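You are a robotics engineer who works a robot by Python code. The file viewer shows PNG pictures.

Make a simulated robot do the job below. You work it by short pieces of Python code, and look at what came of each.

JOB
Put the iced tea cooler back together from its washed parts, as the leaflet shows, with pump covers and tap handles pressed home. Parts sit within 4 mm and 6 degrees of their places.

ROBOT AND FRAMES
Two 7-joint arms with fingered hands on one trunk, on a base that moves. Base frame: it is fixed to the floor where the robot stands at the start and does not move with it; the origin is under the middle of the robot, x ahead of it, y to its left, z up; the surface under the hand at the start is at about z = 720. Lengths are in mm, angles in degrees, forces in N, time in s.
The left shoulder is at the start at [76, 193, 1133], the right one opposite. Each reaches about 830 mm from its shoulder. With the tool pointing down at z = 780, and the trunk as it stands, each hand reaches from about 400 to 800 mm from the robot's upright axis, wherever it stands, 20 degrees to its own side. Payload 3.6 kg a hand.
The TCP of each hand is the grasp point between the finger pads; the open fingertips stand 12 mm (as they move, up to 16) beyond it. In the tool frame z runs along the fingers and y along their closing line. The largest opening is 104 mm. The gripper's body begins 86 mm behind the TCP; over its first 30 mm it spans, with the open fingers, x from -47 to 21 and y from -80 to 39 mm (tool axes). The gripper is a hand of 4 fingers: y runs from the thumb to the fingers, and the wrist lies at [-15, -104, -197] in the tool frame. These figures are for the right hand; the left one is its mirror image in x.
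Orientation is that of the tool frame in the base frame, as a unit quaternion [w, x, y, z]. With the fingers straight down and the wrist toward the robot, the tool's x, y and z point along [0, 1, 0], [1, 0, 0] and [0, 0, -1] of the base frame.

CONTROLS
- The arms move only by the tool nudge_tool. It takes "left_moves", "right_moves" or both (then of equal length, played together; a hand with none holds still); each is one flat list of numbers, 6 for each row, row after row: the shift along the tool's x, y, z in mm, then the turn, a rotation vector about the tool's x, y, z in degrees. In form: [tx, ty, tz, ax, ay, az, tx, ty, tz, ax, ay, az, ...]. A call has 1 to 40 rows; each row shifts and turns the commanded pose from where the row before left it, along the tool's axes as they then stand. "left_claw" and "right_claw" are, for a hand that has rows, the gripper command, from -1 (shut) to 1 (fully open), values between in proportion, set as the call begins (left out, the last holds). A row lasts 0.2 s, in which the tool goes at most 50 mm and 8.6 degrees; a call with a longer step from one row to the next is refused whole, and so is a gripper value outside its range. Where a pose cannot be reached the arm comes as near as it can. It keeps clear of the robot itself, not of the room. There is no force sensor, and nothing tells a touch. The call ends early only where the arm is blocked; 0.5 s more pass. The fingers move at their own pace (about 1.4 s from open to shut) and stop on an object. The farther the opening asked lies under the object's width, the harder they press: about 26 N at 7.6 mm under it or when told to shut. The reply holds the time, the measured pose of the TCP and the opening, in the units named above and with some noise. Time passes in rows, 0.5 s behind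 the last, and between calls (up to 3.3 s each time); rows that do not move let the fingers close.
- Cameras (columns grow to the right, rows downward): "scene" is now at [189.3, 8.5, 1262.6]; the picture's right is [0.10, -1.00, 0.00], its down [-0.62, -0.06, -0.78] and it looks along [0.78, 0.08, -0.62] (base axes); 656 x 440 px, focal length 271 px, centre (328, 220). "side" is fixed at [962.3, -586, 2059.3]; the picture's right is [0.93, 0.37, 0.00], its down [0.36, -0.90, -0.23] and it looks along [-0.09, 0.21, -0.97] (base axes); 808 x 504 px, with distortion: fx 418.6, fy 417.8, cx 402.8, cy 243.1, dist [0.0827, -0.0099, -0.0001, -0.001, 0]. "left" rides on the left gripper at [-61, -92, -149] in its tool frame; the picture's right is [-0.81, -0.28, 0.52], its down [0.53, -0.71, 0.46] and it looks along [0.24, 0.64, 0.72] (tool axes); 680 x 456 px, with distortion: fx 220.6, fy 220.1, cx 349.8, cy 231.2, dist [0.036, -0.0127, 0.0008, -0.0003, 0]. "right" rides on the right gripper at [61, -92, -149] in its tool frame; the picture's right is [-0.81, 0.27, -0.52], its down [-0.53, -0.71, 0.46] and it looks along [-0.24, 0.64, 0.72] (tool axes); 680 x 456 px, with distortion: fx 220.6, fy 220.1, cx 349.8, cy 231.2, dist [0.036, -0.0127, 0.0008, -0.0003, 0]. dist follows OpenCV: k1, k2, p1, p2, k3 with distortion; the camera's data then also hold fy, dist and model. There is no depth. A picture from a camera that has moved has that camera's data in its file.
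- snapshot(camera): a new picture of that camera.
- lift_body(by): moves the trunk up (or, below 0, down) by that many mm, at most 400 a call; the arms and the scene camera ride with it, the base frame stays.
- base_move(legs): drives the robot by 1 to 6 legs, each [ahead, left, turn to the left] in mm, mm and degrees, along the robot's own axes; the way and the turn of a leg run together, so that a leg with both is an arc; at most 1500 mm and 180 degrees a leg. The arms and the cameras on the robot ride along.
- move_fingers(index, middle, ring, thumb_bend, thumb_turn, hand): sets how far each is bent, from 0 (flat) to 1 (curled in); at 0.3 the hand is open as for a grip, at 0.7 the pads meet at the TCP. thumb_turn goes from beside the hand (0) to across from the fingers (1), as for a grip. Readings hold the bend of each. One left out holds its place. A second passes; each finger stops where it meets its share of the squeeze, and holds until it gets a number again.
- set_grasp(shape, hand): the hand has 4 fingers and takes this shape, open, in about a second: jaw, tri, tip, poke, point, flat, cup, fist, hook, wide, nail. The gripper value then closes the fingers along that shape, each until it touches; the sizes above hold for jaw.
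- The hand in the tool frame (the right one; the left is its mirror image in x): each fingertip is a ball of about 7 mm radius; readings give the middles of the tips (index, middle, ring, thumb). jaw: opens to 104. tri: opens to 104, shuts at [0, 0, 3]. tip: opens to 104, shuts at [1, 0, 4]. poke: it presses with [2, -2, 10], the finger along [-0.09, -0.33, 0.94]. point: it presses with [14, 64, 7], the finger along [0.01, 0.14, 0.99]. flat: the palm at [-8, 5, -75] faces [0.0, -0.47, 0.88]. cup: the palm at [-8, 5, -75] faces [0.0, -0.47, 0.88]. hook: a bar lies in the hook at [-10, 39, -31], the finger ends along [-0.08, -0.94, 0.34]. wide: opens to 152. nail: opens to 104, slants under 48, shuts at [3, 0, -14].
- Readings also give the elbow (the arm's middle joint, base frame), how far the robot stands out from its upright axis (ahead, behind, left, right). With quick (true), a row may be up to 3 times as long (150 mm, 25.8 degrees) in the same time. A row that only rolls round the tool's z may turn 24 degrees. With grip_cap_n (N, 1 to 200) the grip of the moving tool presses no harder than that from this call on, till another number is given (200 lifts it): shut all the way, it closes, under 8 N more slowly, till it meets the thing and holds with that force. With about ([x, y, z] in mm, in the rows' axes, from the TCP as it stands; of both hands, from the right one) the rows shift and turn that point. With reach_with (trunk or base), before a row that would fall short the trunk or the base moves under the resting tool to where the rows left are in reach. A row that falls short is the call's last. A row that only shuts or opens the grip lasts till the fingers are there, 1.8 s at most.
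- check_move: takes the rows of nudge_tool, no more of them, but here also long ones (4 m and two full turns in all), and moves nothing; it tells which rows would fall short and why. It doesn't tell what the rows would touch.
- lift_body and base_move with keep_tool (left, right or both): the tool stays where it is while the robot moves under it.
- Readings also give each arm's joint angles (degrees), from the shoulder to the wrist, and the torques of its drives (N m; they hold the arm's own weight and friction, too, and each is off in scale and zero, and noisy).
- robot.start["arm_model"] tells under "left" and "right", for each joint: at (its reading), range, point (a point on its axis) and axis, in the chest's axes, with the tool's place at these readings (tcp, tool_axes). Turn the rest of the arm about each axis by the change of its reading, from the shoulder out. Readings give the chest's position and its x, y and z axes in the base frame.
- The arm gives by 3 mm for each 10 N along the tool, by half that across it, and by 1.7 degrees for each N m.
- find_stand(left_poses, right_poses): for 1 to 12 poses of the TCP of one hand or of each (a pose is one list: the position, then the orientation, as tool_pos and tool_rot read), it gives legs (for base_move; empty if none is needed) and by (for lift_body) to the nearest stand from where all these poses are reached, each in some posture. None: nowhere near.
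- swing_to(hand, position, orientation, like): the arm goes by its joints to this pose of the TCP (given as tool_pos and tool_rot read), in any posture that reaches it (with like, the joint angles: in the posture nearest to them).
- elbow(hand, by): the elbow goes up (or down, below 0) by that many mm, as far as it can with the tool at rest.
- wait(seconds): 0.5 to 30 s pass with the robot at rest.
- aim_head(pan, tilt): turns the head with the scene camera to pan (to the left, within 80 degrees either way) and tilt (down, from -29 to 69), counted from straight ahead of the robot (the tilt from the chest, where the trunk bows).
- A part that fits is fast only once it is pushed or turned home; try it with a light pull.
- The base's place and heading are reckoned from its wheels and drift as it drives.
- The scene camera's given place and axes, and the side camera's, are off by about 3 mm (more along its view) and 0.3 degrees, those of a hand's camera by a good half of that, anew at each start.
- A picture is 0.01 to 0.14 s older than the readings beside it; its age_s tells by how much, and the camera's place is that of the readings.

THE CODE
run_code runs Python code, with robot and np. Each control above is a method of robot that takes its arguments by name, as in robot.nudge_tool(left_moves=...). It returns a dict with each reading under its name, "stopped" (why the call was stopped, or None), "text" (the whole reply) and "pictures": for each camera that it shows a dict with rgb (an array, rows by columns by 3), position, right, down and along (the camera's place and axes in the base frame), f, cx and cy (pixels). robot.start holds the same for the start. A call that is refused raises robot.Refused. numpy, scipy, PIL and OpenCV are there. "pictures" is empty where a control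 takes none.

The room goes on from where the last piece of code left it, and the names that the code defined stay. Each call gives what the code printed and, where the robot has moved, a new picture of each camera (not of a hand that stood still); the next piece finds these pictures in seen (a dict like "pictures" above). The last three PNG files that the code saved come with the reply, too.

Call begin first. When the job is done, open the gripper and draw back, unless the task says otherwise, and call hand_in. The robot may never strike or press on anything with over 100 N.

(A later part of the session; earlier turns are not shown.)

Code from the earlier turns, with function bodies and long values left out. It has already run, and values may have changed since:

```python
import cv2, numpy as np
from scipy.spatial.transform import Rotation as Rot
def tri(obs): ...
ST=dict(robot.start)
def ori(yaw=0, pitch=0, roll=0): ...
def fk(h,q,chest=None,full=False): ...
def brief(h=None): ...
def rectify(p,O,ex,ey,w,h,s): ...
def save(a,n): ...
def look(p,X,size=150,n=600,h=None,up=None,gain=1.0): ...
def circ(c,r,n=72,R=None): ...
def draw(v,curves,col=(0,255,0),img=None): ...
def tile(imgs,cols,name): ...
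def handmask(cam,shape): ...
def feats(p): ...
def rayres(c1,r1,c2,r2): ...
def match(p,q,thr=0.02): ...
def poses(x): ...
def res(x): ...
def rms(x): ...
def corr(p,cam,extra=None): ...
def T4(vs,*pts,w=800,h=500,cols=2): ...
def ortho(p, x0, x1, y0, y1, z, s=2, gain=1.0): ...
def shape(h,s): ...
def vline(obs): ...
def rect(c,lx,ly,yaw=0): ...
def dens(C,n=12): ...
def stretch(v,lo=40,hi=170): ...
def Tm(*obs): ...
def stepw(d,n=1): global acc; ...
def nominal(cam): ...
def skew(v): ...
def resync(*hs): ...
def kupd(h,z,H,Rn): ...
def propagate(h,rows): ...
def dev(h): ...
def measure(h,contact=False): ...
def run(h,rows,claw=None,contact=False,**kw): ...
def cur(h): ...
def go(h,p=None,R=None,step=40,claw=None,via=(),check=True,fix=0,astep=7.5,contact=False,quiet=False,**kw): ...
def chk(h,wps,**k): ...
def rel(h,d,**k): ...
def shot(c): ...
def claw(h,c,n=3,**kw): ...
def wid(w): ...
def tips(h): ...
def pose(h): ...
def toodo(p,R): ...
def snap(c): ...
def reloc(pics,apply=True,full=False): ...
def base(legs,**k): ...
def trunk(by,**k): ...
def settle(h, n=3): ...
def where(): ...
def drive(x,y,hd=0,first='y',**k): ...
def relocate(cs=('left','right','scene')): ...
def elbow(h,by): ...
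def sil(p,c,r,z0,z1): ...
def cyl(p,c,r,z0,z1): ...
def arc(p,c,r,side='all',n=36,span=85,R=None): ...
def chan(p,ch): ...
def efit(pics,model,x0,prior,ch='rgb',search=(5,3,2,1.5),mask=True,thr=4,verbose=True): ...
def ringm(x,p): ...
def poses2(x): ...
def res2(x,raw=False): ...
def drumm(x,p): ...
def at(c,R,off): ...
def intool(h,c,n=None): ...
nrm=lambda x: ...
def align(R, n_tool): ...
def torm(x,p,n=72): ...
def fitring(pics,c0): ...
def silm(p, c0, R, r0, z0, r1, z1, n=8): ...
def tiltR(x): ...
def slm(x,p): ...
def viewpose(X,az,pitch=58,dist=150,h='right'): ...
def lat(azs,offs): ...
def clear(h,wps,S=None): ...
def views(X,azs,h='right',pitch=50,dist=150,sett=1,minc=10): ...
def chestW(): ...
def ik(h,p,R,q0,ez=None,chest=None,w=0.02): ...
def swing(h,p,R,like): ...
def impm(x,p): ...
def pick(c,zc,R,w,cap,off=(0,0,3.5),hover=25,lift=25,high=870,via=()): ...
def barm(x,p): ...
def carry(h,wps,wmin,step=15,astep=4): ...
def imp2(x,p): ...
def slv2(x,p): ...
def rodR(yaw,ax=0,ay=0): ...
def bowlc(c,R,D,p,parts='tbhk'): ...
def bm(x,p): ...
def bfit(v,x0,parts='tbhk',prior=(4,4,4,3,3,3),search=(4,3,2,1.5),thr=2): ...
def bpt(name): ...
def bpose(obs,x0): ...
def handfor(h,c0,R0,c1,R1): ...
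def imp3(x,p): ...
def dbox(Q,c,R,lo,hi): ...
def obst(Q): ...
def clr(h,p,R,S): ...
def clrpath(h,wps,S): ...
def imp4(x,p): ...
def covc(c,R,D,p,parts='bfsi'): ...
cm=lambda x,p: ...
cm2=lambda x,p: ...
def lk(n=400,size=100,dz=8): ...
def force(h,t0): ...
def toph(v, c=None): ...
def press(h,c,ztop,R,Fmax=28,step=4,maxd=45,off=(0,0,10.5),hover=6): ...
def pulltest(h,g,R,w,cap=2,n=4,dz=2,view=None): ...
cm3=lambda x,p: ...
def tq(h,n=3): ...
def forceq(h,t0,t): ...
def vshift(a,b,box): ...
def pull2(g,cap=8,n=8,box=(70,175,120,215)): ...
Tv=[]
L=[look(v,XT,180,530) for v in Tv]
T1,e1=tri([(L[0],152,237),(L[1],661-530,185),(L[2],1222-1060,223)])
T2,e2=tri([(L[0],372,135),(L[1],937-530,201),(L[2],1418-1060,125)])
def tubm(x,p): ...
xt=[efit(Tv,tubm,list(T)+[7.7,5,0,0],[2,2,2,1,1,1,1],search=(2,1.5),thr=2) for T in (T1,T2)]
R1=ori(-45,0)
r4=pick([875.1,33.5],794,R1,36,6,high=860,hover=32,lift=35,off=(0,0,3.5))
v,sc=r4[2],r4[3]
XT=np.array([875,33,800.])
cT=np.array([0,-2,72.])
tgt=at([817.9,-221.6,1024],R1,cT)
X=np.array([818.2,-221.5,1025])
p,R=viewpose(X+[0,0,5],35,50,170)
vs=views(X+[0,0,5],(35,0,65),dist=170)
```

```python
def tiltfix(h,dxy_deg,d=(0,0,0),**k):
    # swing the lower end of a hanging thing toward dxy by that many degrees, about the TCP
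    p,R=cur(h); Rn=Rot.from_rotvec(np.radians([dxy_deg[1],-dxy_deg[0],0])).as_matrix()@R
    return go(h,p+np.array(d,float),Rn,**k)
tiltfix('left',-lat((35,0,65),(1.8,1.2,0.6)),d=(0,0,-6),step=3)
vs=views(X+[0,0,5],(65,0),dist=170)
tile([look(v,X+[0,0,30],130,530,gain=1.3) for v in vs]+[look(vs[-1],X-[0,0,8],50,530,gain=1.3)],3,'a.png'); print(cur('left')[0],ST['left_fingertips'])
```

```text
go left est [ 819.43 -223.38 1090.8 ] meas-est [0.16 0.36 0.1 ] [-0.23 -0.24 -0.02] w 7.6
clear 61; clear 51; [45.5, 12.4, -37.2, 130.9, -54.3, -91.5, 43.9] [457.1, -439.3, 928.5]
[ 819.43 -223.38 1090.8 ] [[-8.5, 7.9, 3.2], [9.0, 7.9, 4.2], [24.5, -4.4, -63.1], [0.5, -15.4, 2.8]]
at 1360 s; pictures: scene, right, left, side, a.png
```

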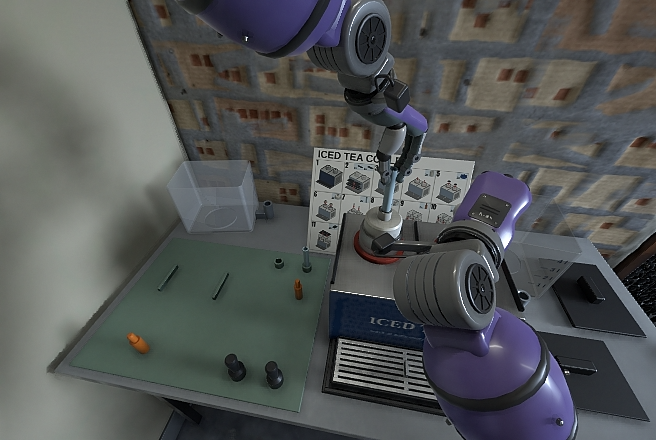

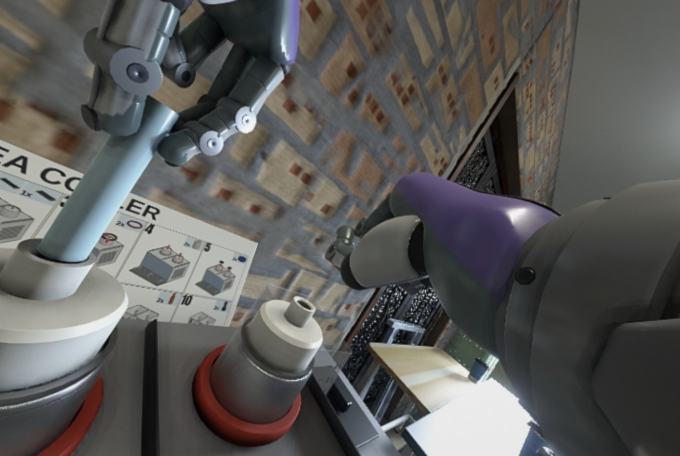

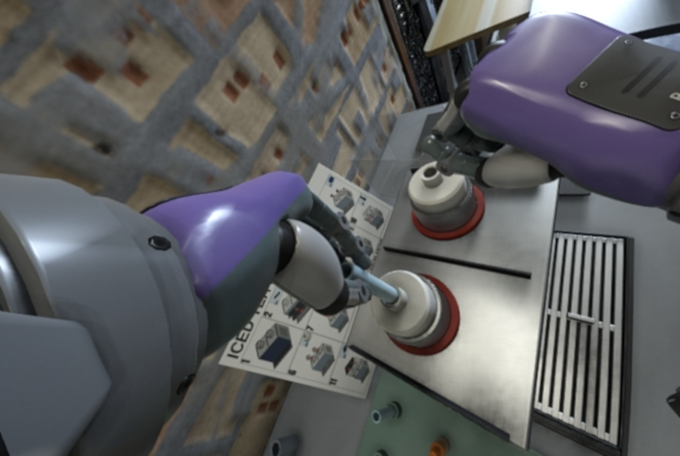

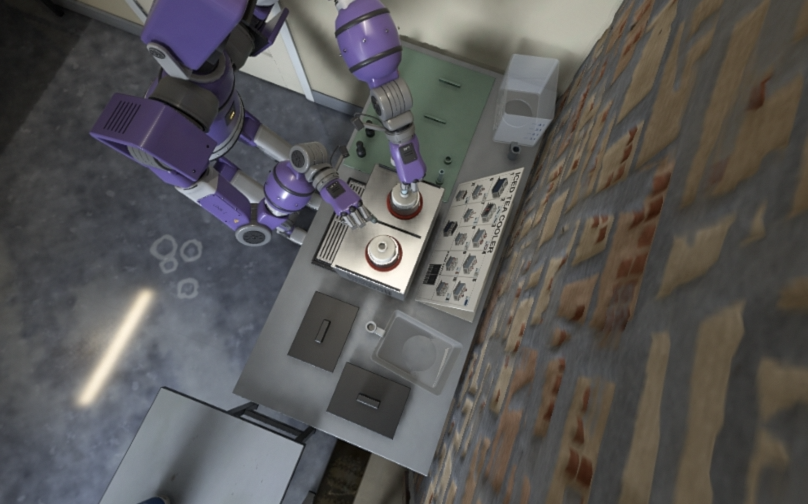

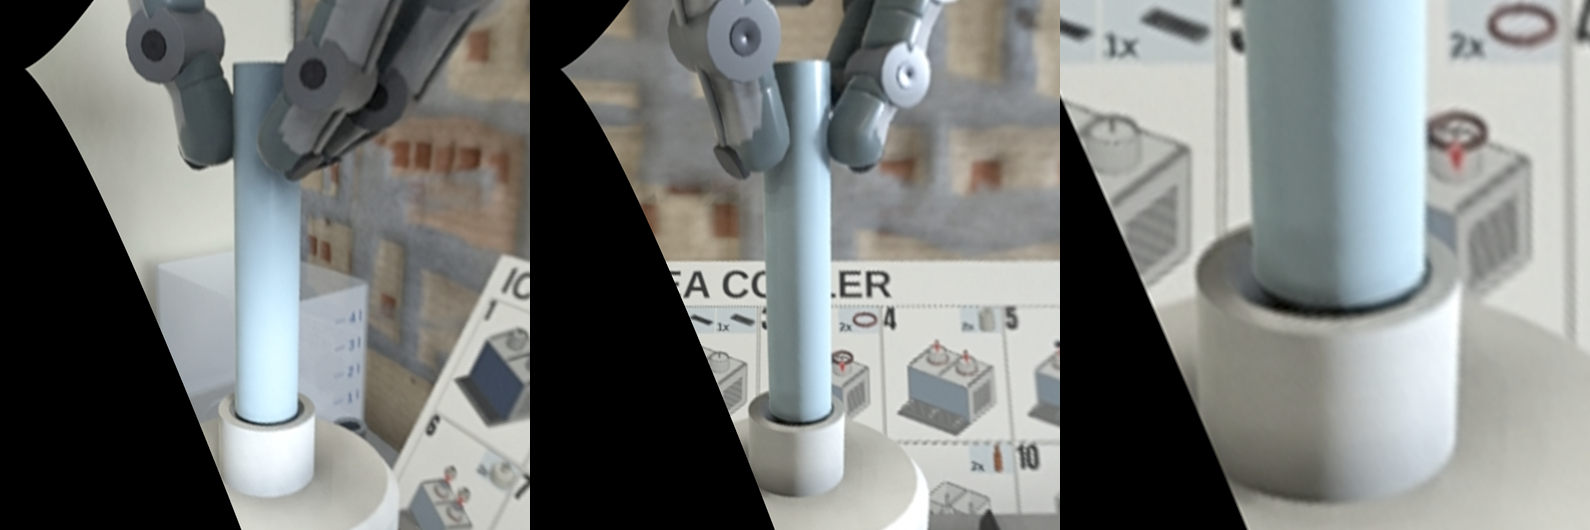

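```python
rel('left',[0.3,0.7,0],quiet=True); t0=tq('left',2)
def lk2(): return look(shot('right'),X+[0,0,22],130,400,gain=1.3)
ims=[]
for i in range(7):
    rel('left',[0,0,-2.7],step=1.4,contact=True,quiet=True); F=force('left',t0); print(cur('left')[0],dev('left')[0],F); ims.append(lk2())
    if F[2]>3.5: break
tile(ims,4,'a.png')
```

```text
[ 819.82 -222.6  1088.35] [-0.43 -0.42  0.35] [-0.64  0.1   0.12]
[ 819.82 -222.6  1085.65] [-1.43 -0.52 -0.05] [-0.65  0.54  0.23]
[ 819.82 -222.6  1082.95] [-0.43 -0.22 -0.05] [-0.84  0.62  0.93]
[ 819.82 -222.6  1080.25] [-0.03 -0.22  0.25] [-0.59  0.5   0.49]
[ 819.82 -222.6  1077.55] [-0.82  0.78  0.85] [ 0.12 -0.55 -0.94]
[ 819.82 -222.6  1074.85] [-0.33 -0.22  1.75] [-0.54  0.23 -0.22]
[ 819.82 -222.6  1072.15] [-1.52 -0.02  0.25] [-0.27  0.38  0.22]
at 1366 s; pictures: scene, left, side, a.png
```

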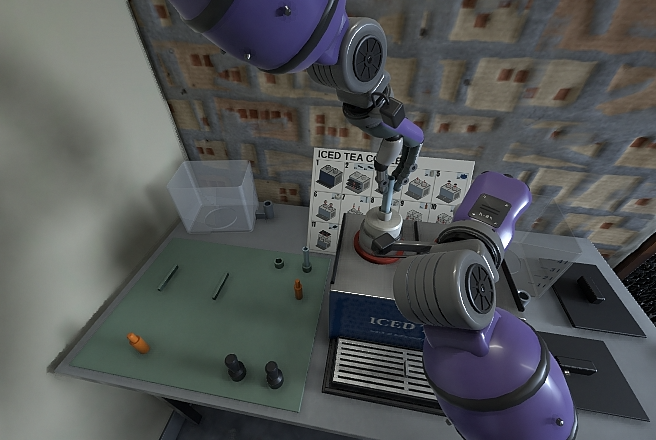

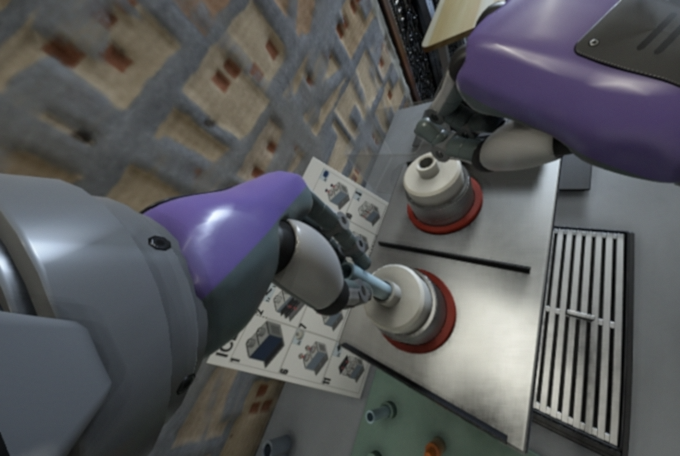

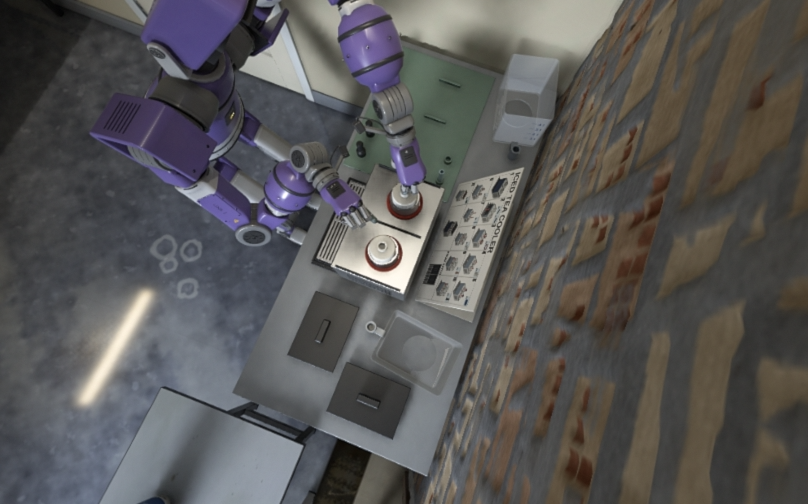

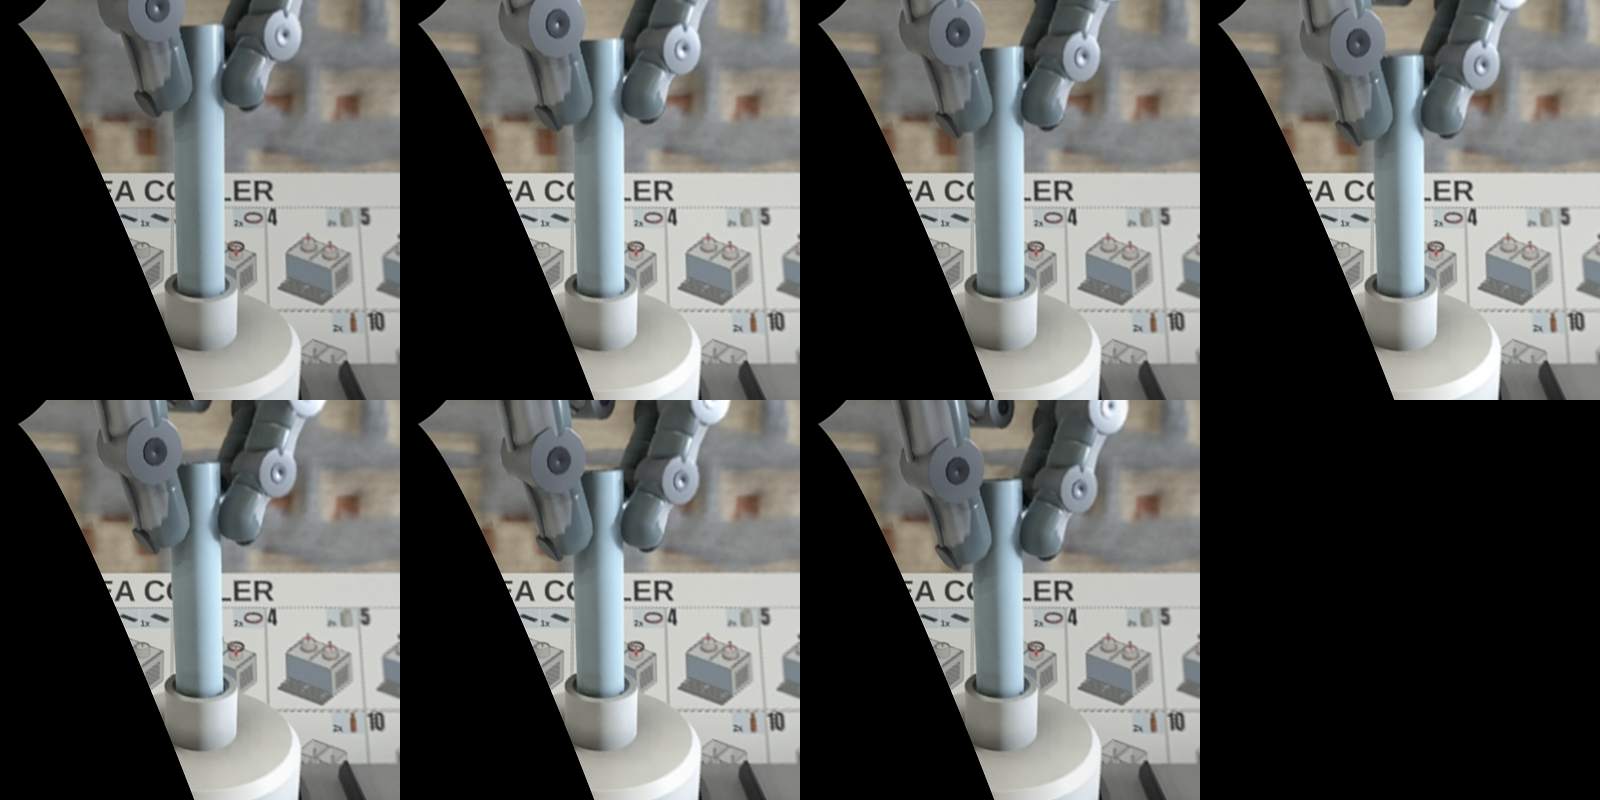

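```python
ims=[]
for i in range(4):
    rel('left',[0,0,-1.6],step=1.6,contact=True,quiet=True); F=force('left',t0); print(cur('left')[0],dev('left')[0],F); ims.append(lk2())
    if F[2]>2.5: break
claw('left',wid(40),4,contact=True); ims.append(lk2())
rel('left',[0,0,50],step=8); ims.append(lk2())
tile(ims,len(ims),'a.png')
```

```text
[ 819.82 -222.6  1070.55] [-1.43 -0.12  2.35] [ 0.48 -0.48  1.41]
[ 819.82 -222.6  1068.95] [-0.43 -0.62  2.05] [ 1.23 -0.57  1.35]
[ 819.82 -222.6  1067.35] [-0.63 -0.32  3.55] [ 0.88 -1.01  3.2 ]
go left est [ 819.35 -221.85 1116.98] meas-est [-0.64  1.03 -0.48] [ 0.24  0.31 -0.11] w 40.1
at 1372 s; pictures: scene, left, side, a.png
```

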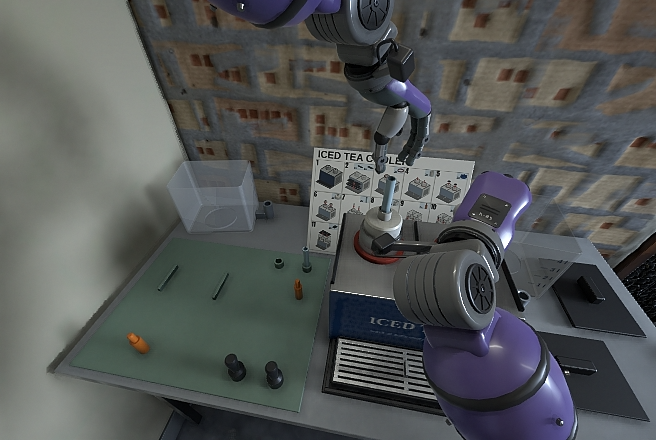

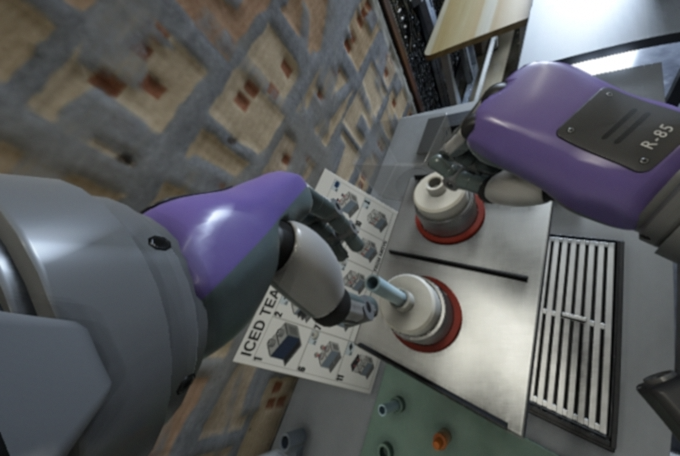

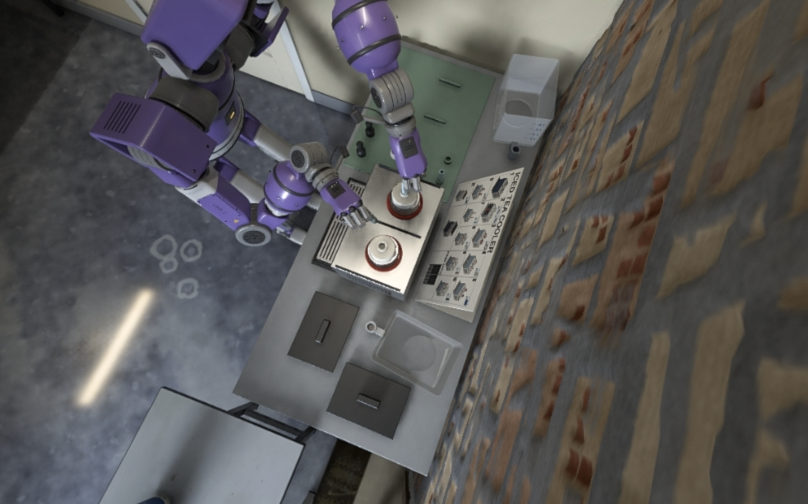

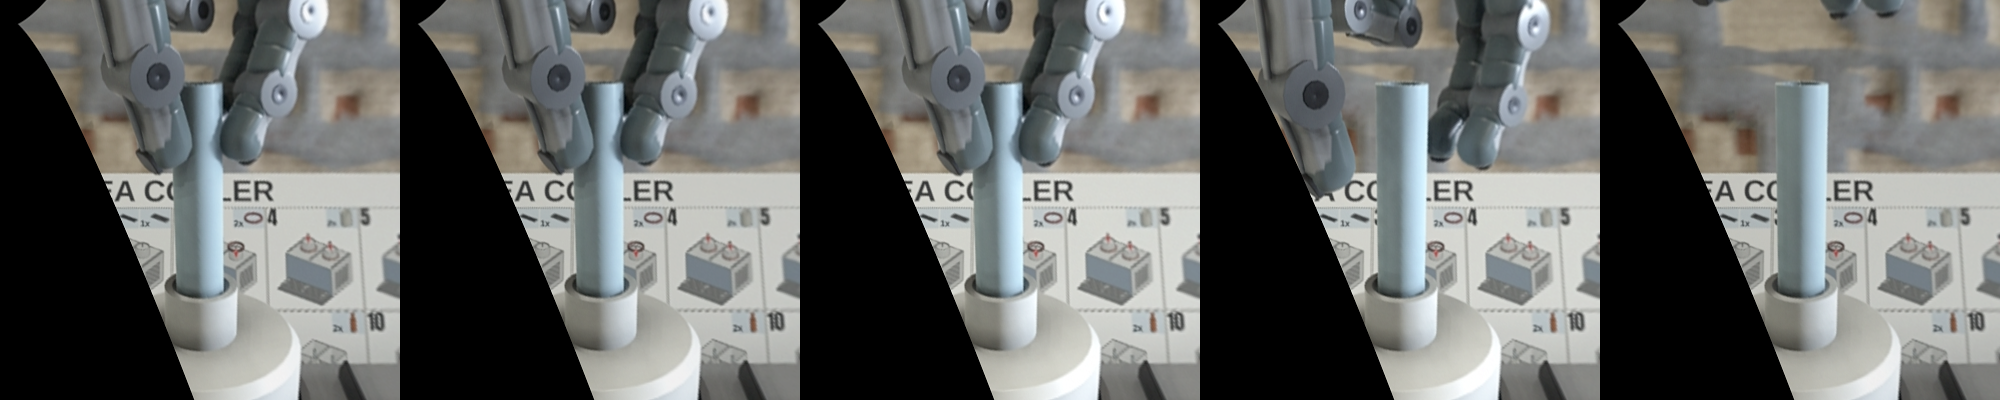

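```python
STACK=[1085,1016]
wps=[(np.array([830,-420,1100.]),ori(-10,50)),(np.array([830,-600,1100.]),ori(-10,45))]
print(cur('right')[0],clear('right',wps))
go('right',*wps[1],via=wps[:1])
go('left',[850,-20,1000],R1,via=[(np.array([840,-20,1117.]),R1)])
r4=pick([876.1,-46.9],794,R1,36,6,high=880,hover=32,lift=35,off=(0,-1,3.5))
v,sc=r4[2],r4[3]; XT=np.array([876,-47,800.])
tile([look(r4[0],XT-[0,0,30],130,400,gain=1.3),look(r4[1],XT-[0,0,30],130,400,gain=1.3)]+[look(q,XT,130,400,gain=1.3) for q in (v,sc)],4,'a.png')
```

```text
[ 780.61 -363.79 1071.92] 75.41929845657855
!! deviation [3.92 1.11 3.9 ] [-0.38 -0.2   0.01]
go right est [ 830. -600. 1100.] meas-est [3.92 1.11 3.9 ] [-0.38 -0.2   0.01] w 96.4
go left est [848.72 -20.69 998.8 ] meas-est [-0.68 -0.36 -0.61] [-0.05 -0.04 -0.  ] w 40.1
[[-8.4, 25.1, 4.2], [8.9, 24.8, 5.0], [25.2, -7.3, -55.1], [0.2, -25.3, 2.7]] [595.4, 149.0, 1187.8]
go left est [876.81 -47.61 797.5 ] meas-est [-0.58  0.22 -0.  ] [ 0.26 -0.02  0.01] w 37.1
8.6 [[-8.6, 8.2, 3.2], [8.8, 9.5, 3.8], [25.6, -5.5, -64.3], [-2.3, -15.7, 3.1]] (array([-0.28, -0.18, -0.5 ]), array([ 0.3 , -0.12,  0.01]))
go left est [876.69 -47.58 832.69] meas-est [-0.26 -0.01  0.41] [ 0.34 -0.07  0.14] w 8.6
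8.6 [[-8.6, 8.2, 3.2], [10.1, 9.2, 4.1], [24.8, -4.9, -65.4], [-2.3, -15.7, 3.1]]
at 1388 s; pictures: scene, right, left, side, a.png
```

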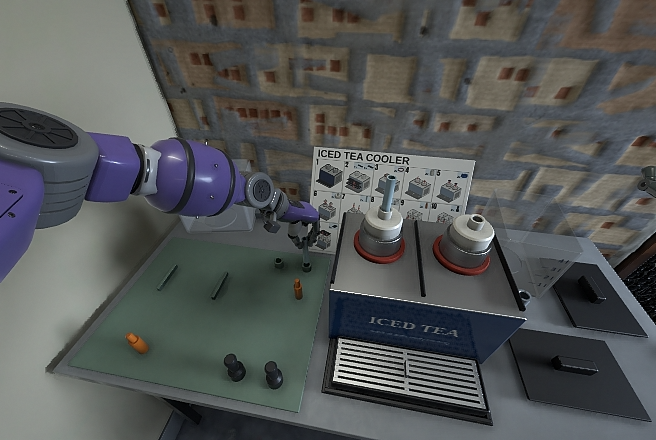

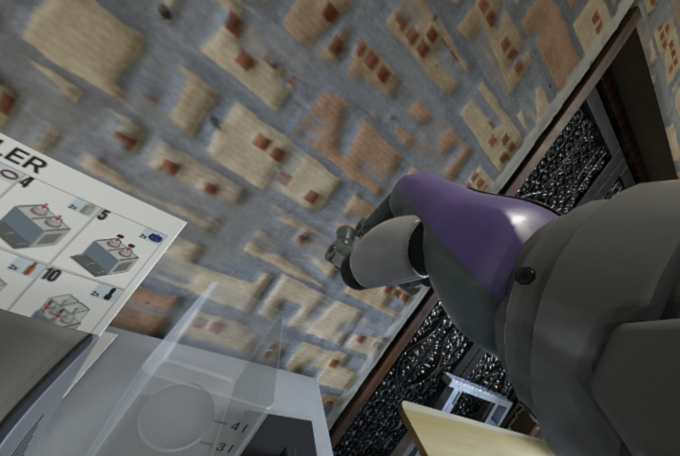

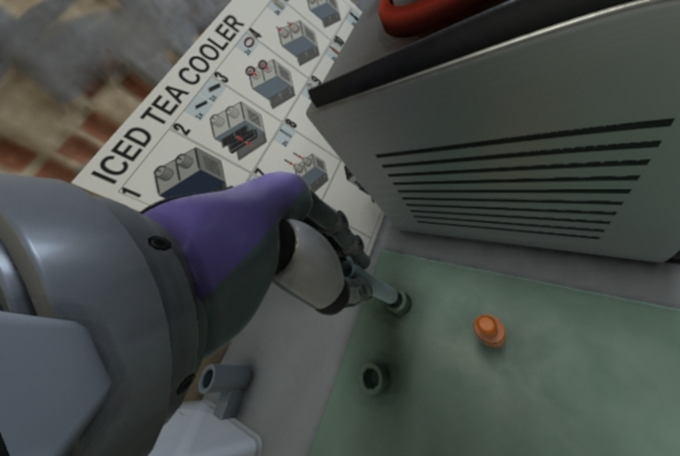

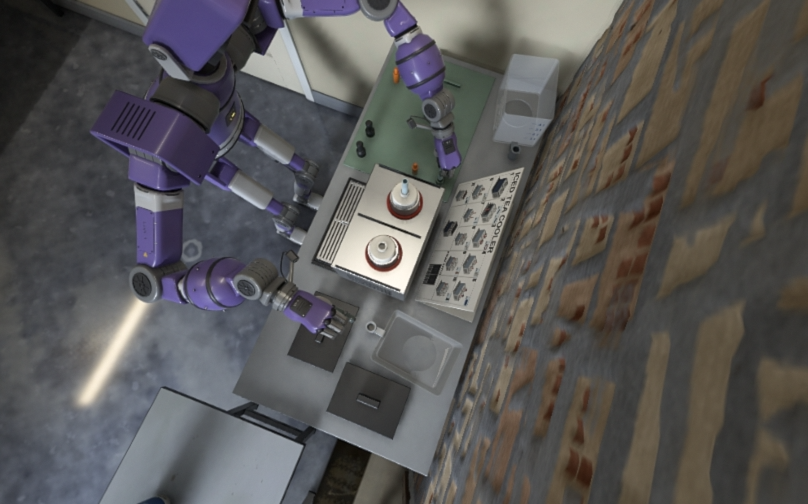

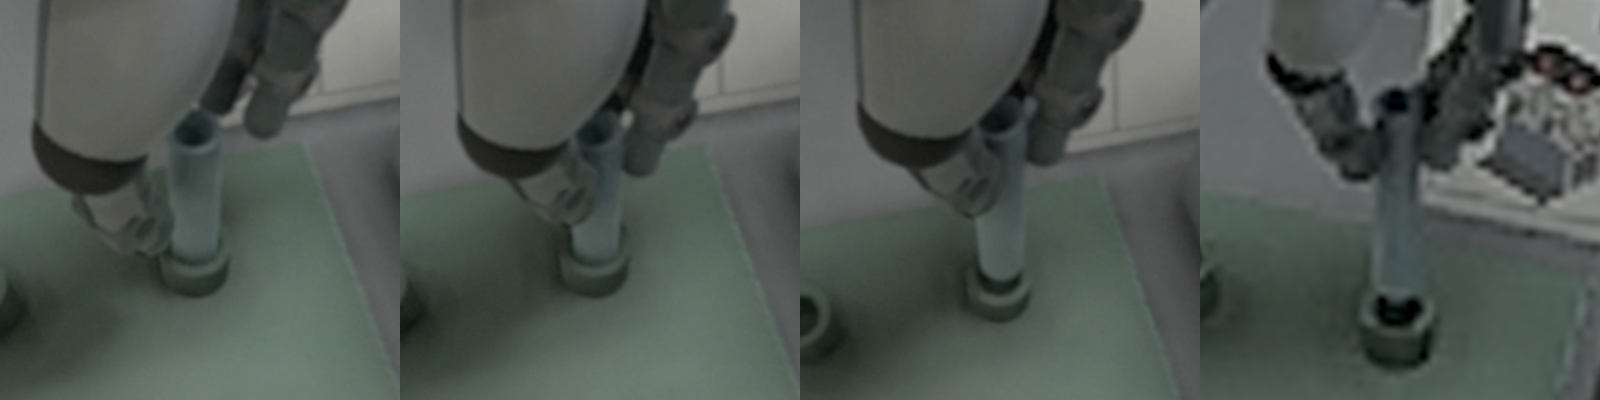

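```python
resync('right')
cT=np.array([0,-1.5,72.]); tgt=at([820.4,-382.8,1023],R1,cT)
wps=[(np.array([865,-35,960.]),R1),(np.array([865,-50,1120.]),R1),(np.array([865,-290,1120.]),R1),(tgt+[0,0,20],R1),(tgt,R1)]
print(chk('left',wps)[:200])
carry('left',wps,3,step=22)
X=np.array([820.3,-381.6,1025])
vs=views(X+[0,0,5],(35,0,65),dist=170)
tile([look(v,X+[0,0,30],130,530,gain=1.3) for v in vs],3,'a.png'); print(cur('left')[0],ST['left_fingertips'])
```

```text
left hand would fall short: row 4, 5 (row 4: the arm would meet the robot's body; short by 22.0 mm and 0.0 degrees; another posture of the arm reaches the last pose; with reach_with the robot looks fo
[864.87 -35.07 960.1 ] 8.6 [[-8.6, 8.2, 3.2], [10.1, 9.2, 4.1], [-2.3, -15.7, 3.1]]
[ 865.7   -48.94 1120.7 ] 8.6 [[-8.6, 8.2, 3.2], [10.1, 9.2, 4.1], [-2.3, -15.7, 3.1]]
[ 863.56 -289.1  1120.51] 8.6 [[-8.6, 8.2, 3.2], [10.1, 9.2, 4.1], [-2.3, -15.7, 3.1]]
left hand would fall short: row 2 (row 2: the arm would meet the robot's body; short by 13.0 mm and 0.0 degrees; another posture of the arm reaches the last pose; with reach_with the robot looks for a place from which the rows are in reach)
left fingertips at the last pose, as now bent (base frame): [[821.0, -393.0, 1111.0], [834.0, -381.0, 1110.0], [835.0, -360.0, 1179.0], [810.0, -371.0, 1111.0]]
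Traceback (most recent call last):
  File "code161", line 5, in <module>
    carry('left',wps,3,step=22)
    ~~~~~^^^^^^^^^^^^^^^^^^^^^^
  File "code88", line 5, in carry
    go(h,p,R,step=step,astep=astep,quiet=True); out.append(shot(h))
    ~~^^^^^^^^^^^^^^^^^^^^^^^^^^^^^^^^^^^^^^^^
  File "code27", line 48, in go
    print(t); raise RuntimeError('short')
              ^^^^^^^^^^^^^^^^^^^^^^^^^^^
RuntimeError: short
at 1394 s; pictures: scene, left, side
```

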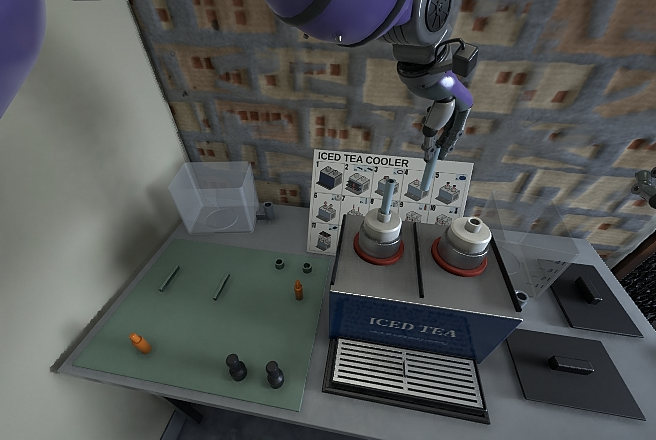

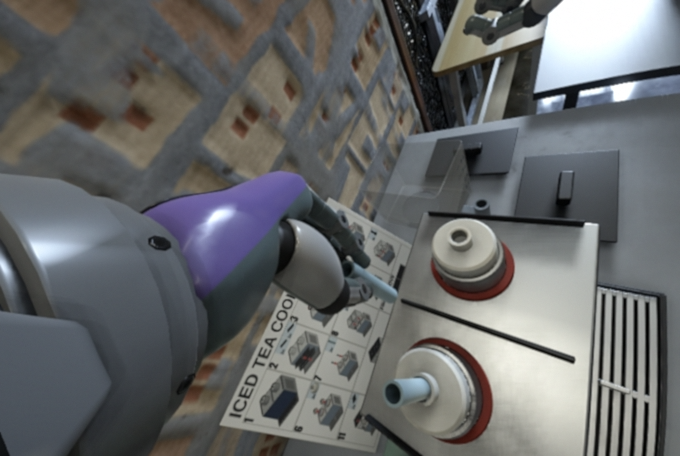

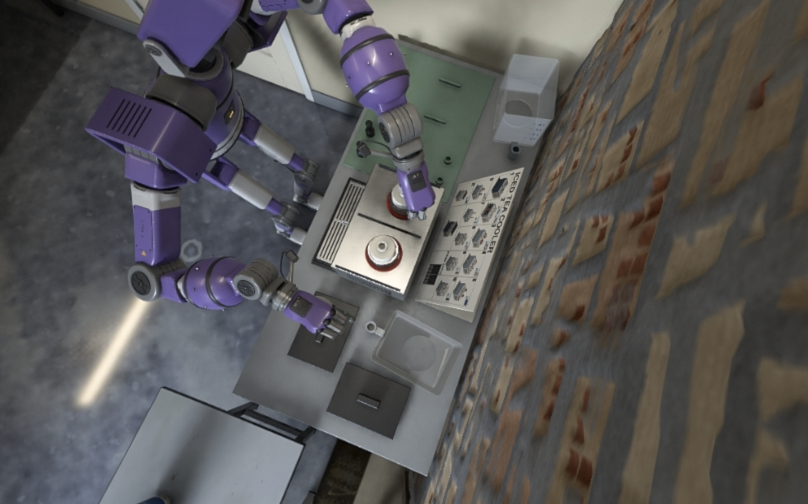

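```python
print(ST['left_elbow'],ST['left_joint angles'])
elbow('left',-150); print(ST['left_joint angles'],ST['left_gripper_width'])
t=chk('left',wps[3:]); print(t[:300])
if 'short' not in t:
    carry('left',wps[3:],3,step=20)
    X=np.array([820.3,-381.6,1025])
    vs=views(X+[0,0,5],(35,0,65),dist=170)
    tile([look(v,X+[0,0,30],130,530,gain=1.3) for v in vs],3,'a.png'); print(cur('left')[0],ST['left_fingertips'])
```

```text
[575.7, -27.6, 1390.8] [152.4, -1.4, -139.0, 69.0, -28.1, 33.5, 173.6]
elbow None [575.7, -27.6, 1390.8] (array([0.22, 0.57, 0.39]), array([-0.09, -0.16, -0.05]))
[152.5, -1.4, -138.9, 69.2, -28.2, 33.4, 173.6] 8.6
left hand would fall short: row 1 (row 1: the arm would meet the robot's body; short by 15.0 mm and 0.0 degrees; another posture of the arm reaches the last pose; with reach_with the robot looks for a place from which the rows are in reach)
left fingertips at the last pose, as now bent (base frame):
at 1395 s; pictures: scene, side
```

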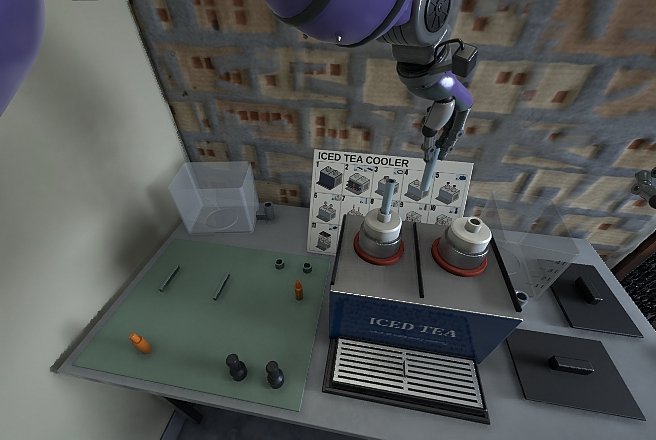

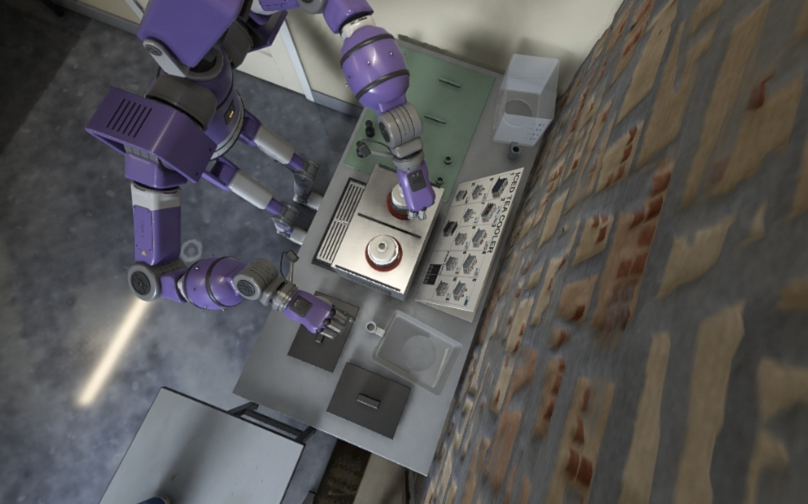

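```python
print(chk('left',[(cur('left')[0]+[-43,-3,-6],R1),(cur('left')[0]+[-43,-3,-50],R1)])[:200])
base([[0,-92,0]]); relocate(); print(cur('left')[0],cur('right')[0],ST['left_gripper_width'])
t=chk('left',wps[3:]); print(t[:300])
if 'short' not in t:
    carry('left',wps[3:],3,step=15)
    X=np.array([820.3,-381.6,1025])
    print(clear('right',[viewpose(X+[0,0,5],35,50,170)]))
    vs=views(X+[0,0,5],(35,5,65),dist=170)
    tile([look(v,X+[0,0,30],130,530,gain=1.3) for v in vs],3,'a.png'); print(cur('left')[0],ST['left_fingertips'],ST['left_joint angles'])
```

```text
every row is in reach
left fingertips at the last pose, as now bent (base frame): [[820.0, -301.0, 1067.0], [833.0, -289.0, 1066.0], [834.0, -268.0, 1135.0], [809.0, -279.0, 1067.0]]
base None [263.8, -290.4, 0.3]
left 5002; right 2097; scene 4316; reloc [ 0.18 -1.67  0.   -0.   -0.   -0.02] med px 0.23 0.12
where [ 264.82 -293.24    0.01]
[ 863.69 -381.91 1119.64] [ 833.25 -692.75 1102.19] 8.3
every row is in reach
left fingertips at the last pose, as now bent (base frame): [[821.0, -391.0, 1092.0], [833.0, -379.0, 1092.0], [834.0, -357.0, 1161.0], [809.0, -369.0, 1093.0]]
[ 820.59 -384.   1115.61] 8.3 [[-7.6, 8.8, 4.4], [10.1, 9.2, 4.1], [-2.3, -15.7, 3.1]]
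[ 821.71 -383.49 1095.14] 8.3 [[-7.6, 8.8, 4.4], [10.1, 9.2, 4.1], [-2.3, -15.7, 3.1]]
106.83546683892968
clear 107; clear 103; clear 93; [99.4, 59.2, -87.0, 90.5, 62.6, 6.9, 19.8] [505.9, -734.9, 1170.4]
[ 821.71 -383.49 1095.14] [[-8.2, 6.9, 3.7], [8.9, 7.6, 4.5], [25.2, -5.3, -63.7], [-0.2, -15.0, 2.8]] [159.5, -3.4, -145.0, 83.8, -20.8, 22.0, 173.5]
at 1413 s; pictures: scene, right, left, side, a.png
```

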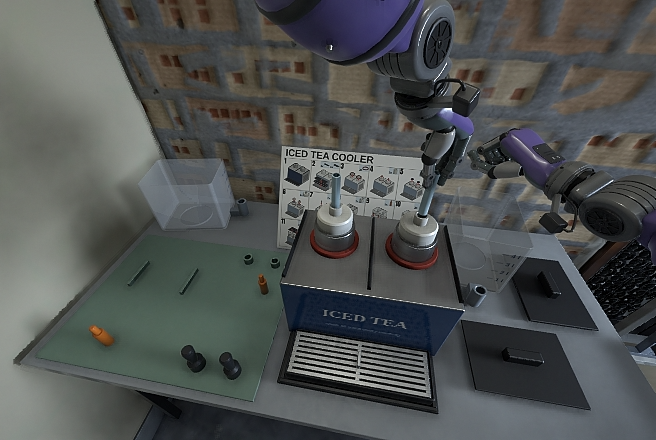

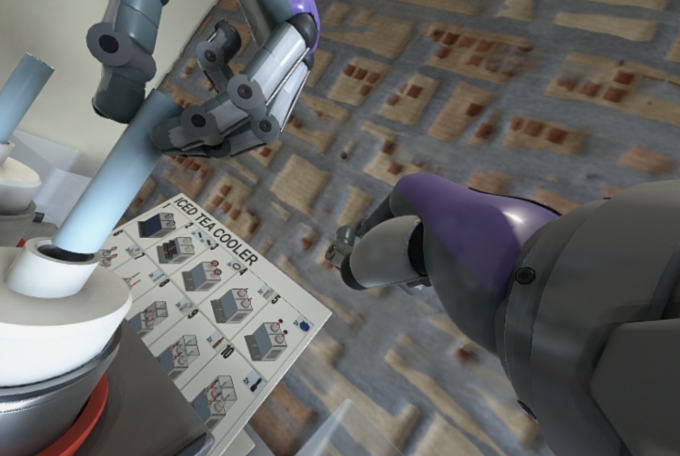

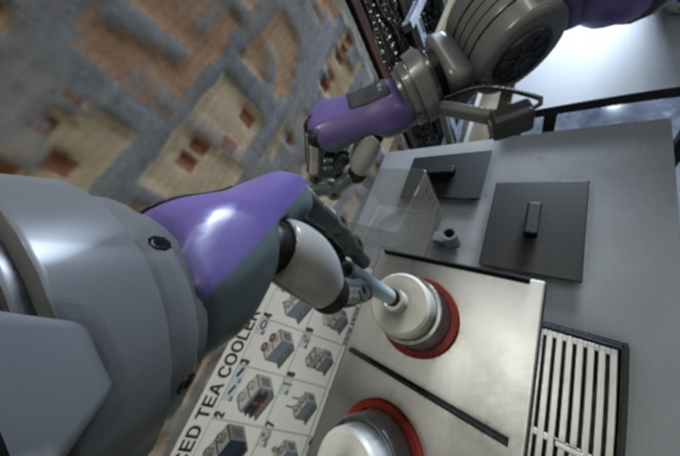

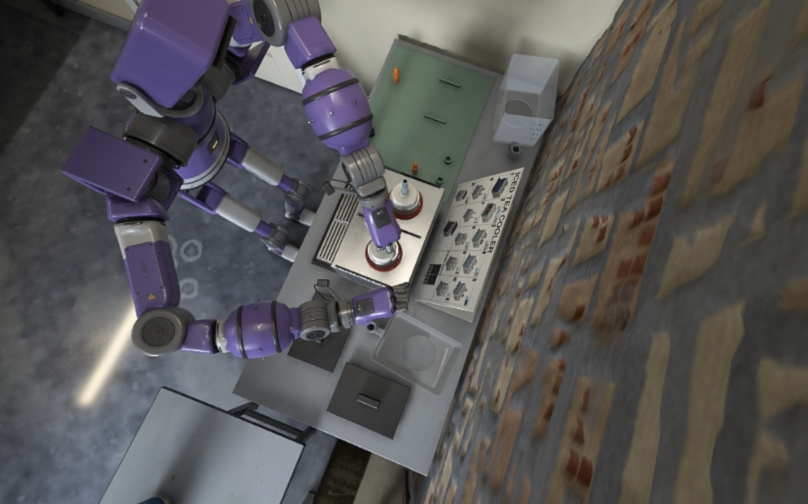

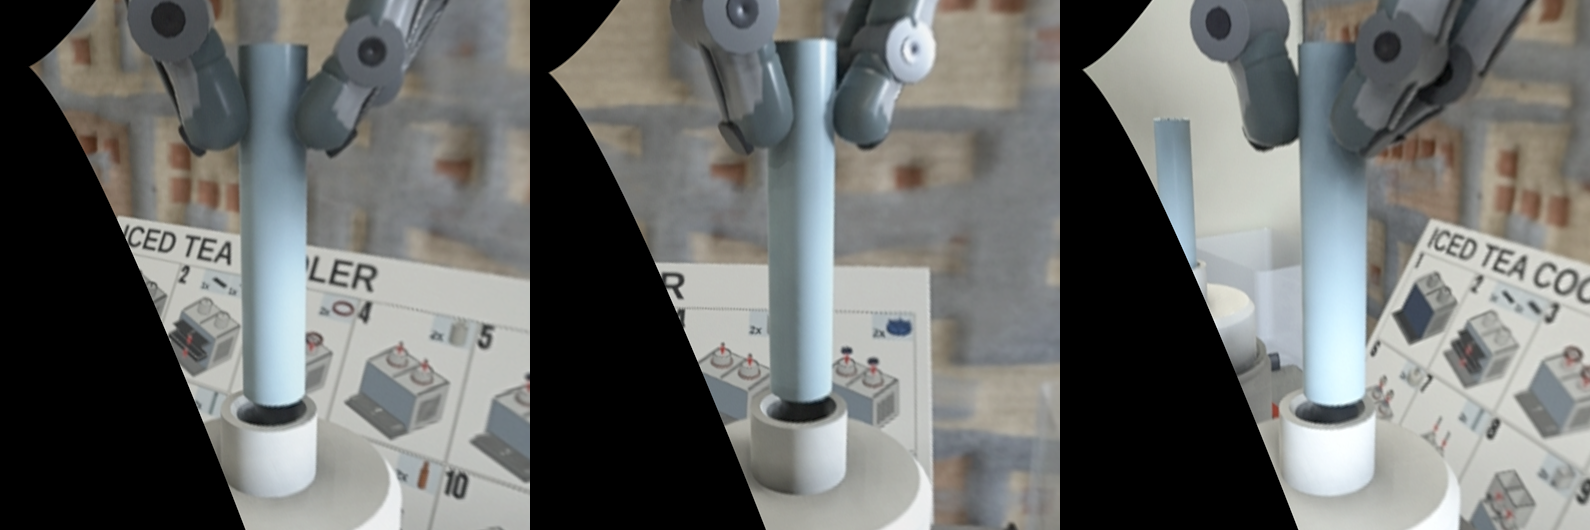

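```python
d=lat((35,5,65),(1.1,0.85,1.8)); print(d)
rel('left',[-d[0],-d[1],-5],step=3)
vs=views(X+[0,0,5],(65,5),dist=170)
tile([look(v,X-[0,0,8],50,530,gain=1.3) for v in vs],2,'a.png'); print(cur('left')[0],ST['left_joint angles']); print(chk('left',[(cur('left')[0]-[0,0,25],R1)])[:100])
```

```text
[ 1.56 -0.57]
go left est [ 819.9  -383.17 1090.04] meas-est [-1.03 -1.03 -0.44] [-0.   -0.03 -0.02] w 7.7
clear 107; clear 93; [34.8, 12.4, -15.8, 134.1, -39.4, -71.9, 35.6] [408.3, -541.0, 921.3]
[ 819.9  -383.17 1090.04] [159.2, -3.5, -145.4, 84.6, -20.8, 20.9, 173.5]
every row is in reach
left fingertips at the last pose, as now bent (base frame): [[819.0, -389.0, 1
at 1419 s; pictures: scene, right, left, side, a.png
```

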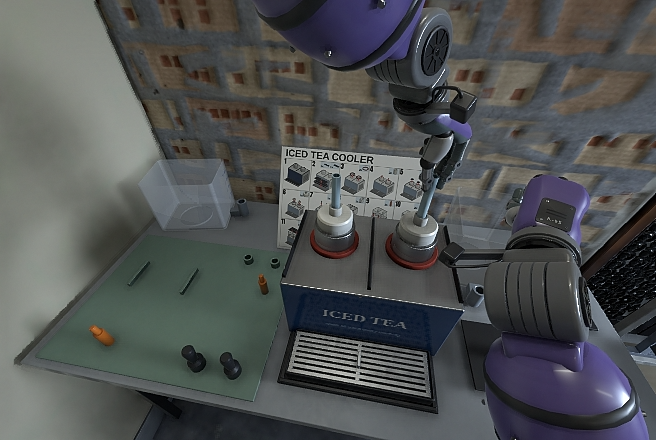

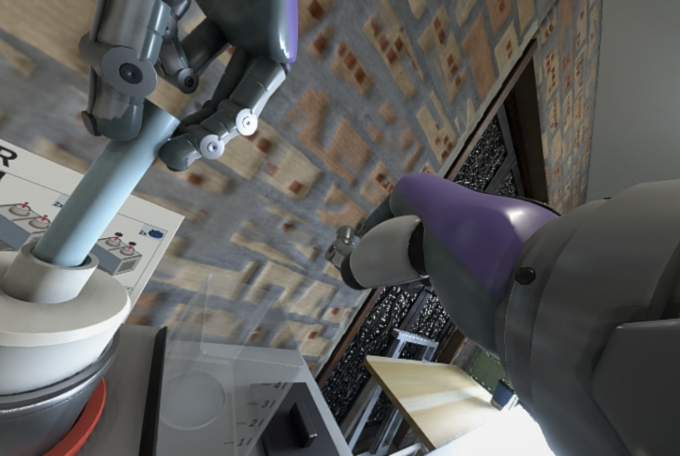

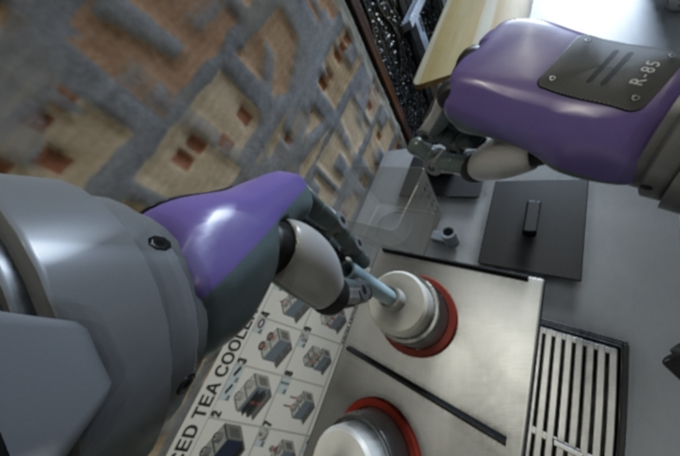

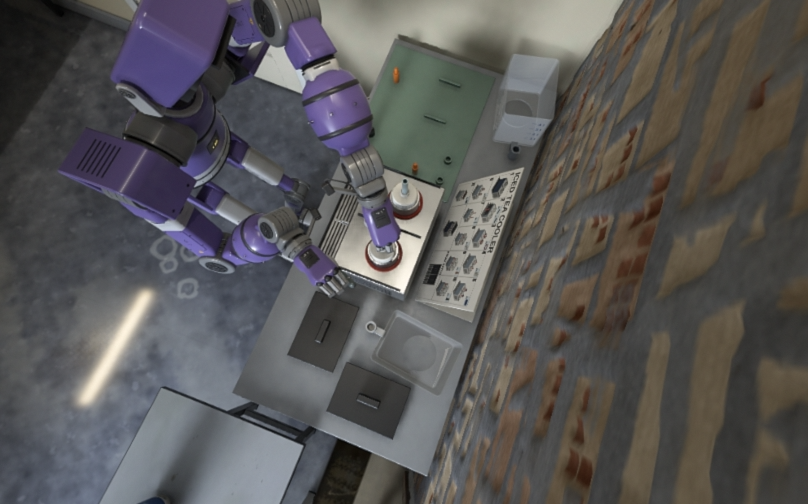

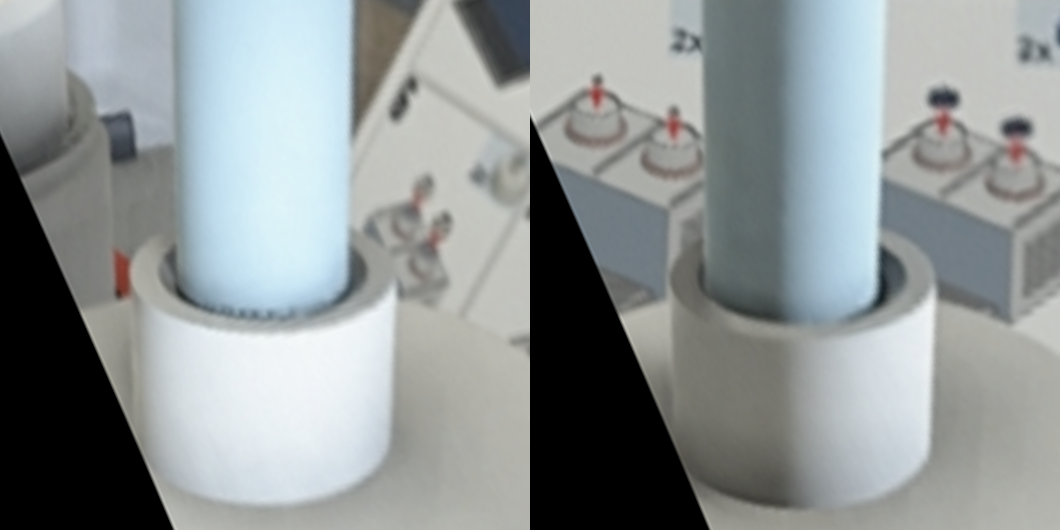

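```python
rel('left',[-0.2,-0.7,0],quiet=True); t0=tq('left',2)
ims=[]
for i in range(11):
    rel('left',[0,0,-2.7 if i<6 else -1.7],step=1.7,contact=True,quiet=True); F=force('left',t0); print(cur('left')[0],dev('left')[0],F); ims.append(lk2())
    if F[2]>2.8: break
tile(ims[1::2]+[ims[-1]],len(ims[1::2])+1,'a.png')
```

```text
[ 819.88 -383.89 1087.25] [ 0.5   0.19 -0.95] [-0.78  1.2   1.37]
[ 819.88 -383.89 1084.55] [ 0.09 -0.91 -0.75] [-0.5   0.31  1.  ]
[ 819.88 -383.89 1081.85] [ 0.8   0.09 -2.35] [-0.08  0.73  1.01]
[ 819.88 -383.89 1079.15] [ 0.3  -0.11 -0.85] [0.01 0.19 0.11]
[ 819.88 -383.89 1076.45] [ 0.49 -1.01 -1.65] [-0.29  0.21  0.05]
[ 819.88 -383.89 1073.75] [ 0.39 -0.81 -0.65] [-0.1   0.78  0.68]
[ 819.88 -383.89 1072.05] [ 0.49 -0.91  0.75] [-0.12  0.3   1.38]
[ 819.88 -383.89 1070.35] [ 0.59 -1.01  2.45] [ 0.99 -0.64  2.76]
[ 819.88 -383.89 1068.65] [ 1.09 -1.02  4.05] [0.69 0.6  5.11]
at 1427 s; pictures: scene, left, side, a.png
```

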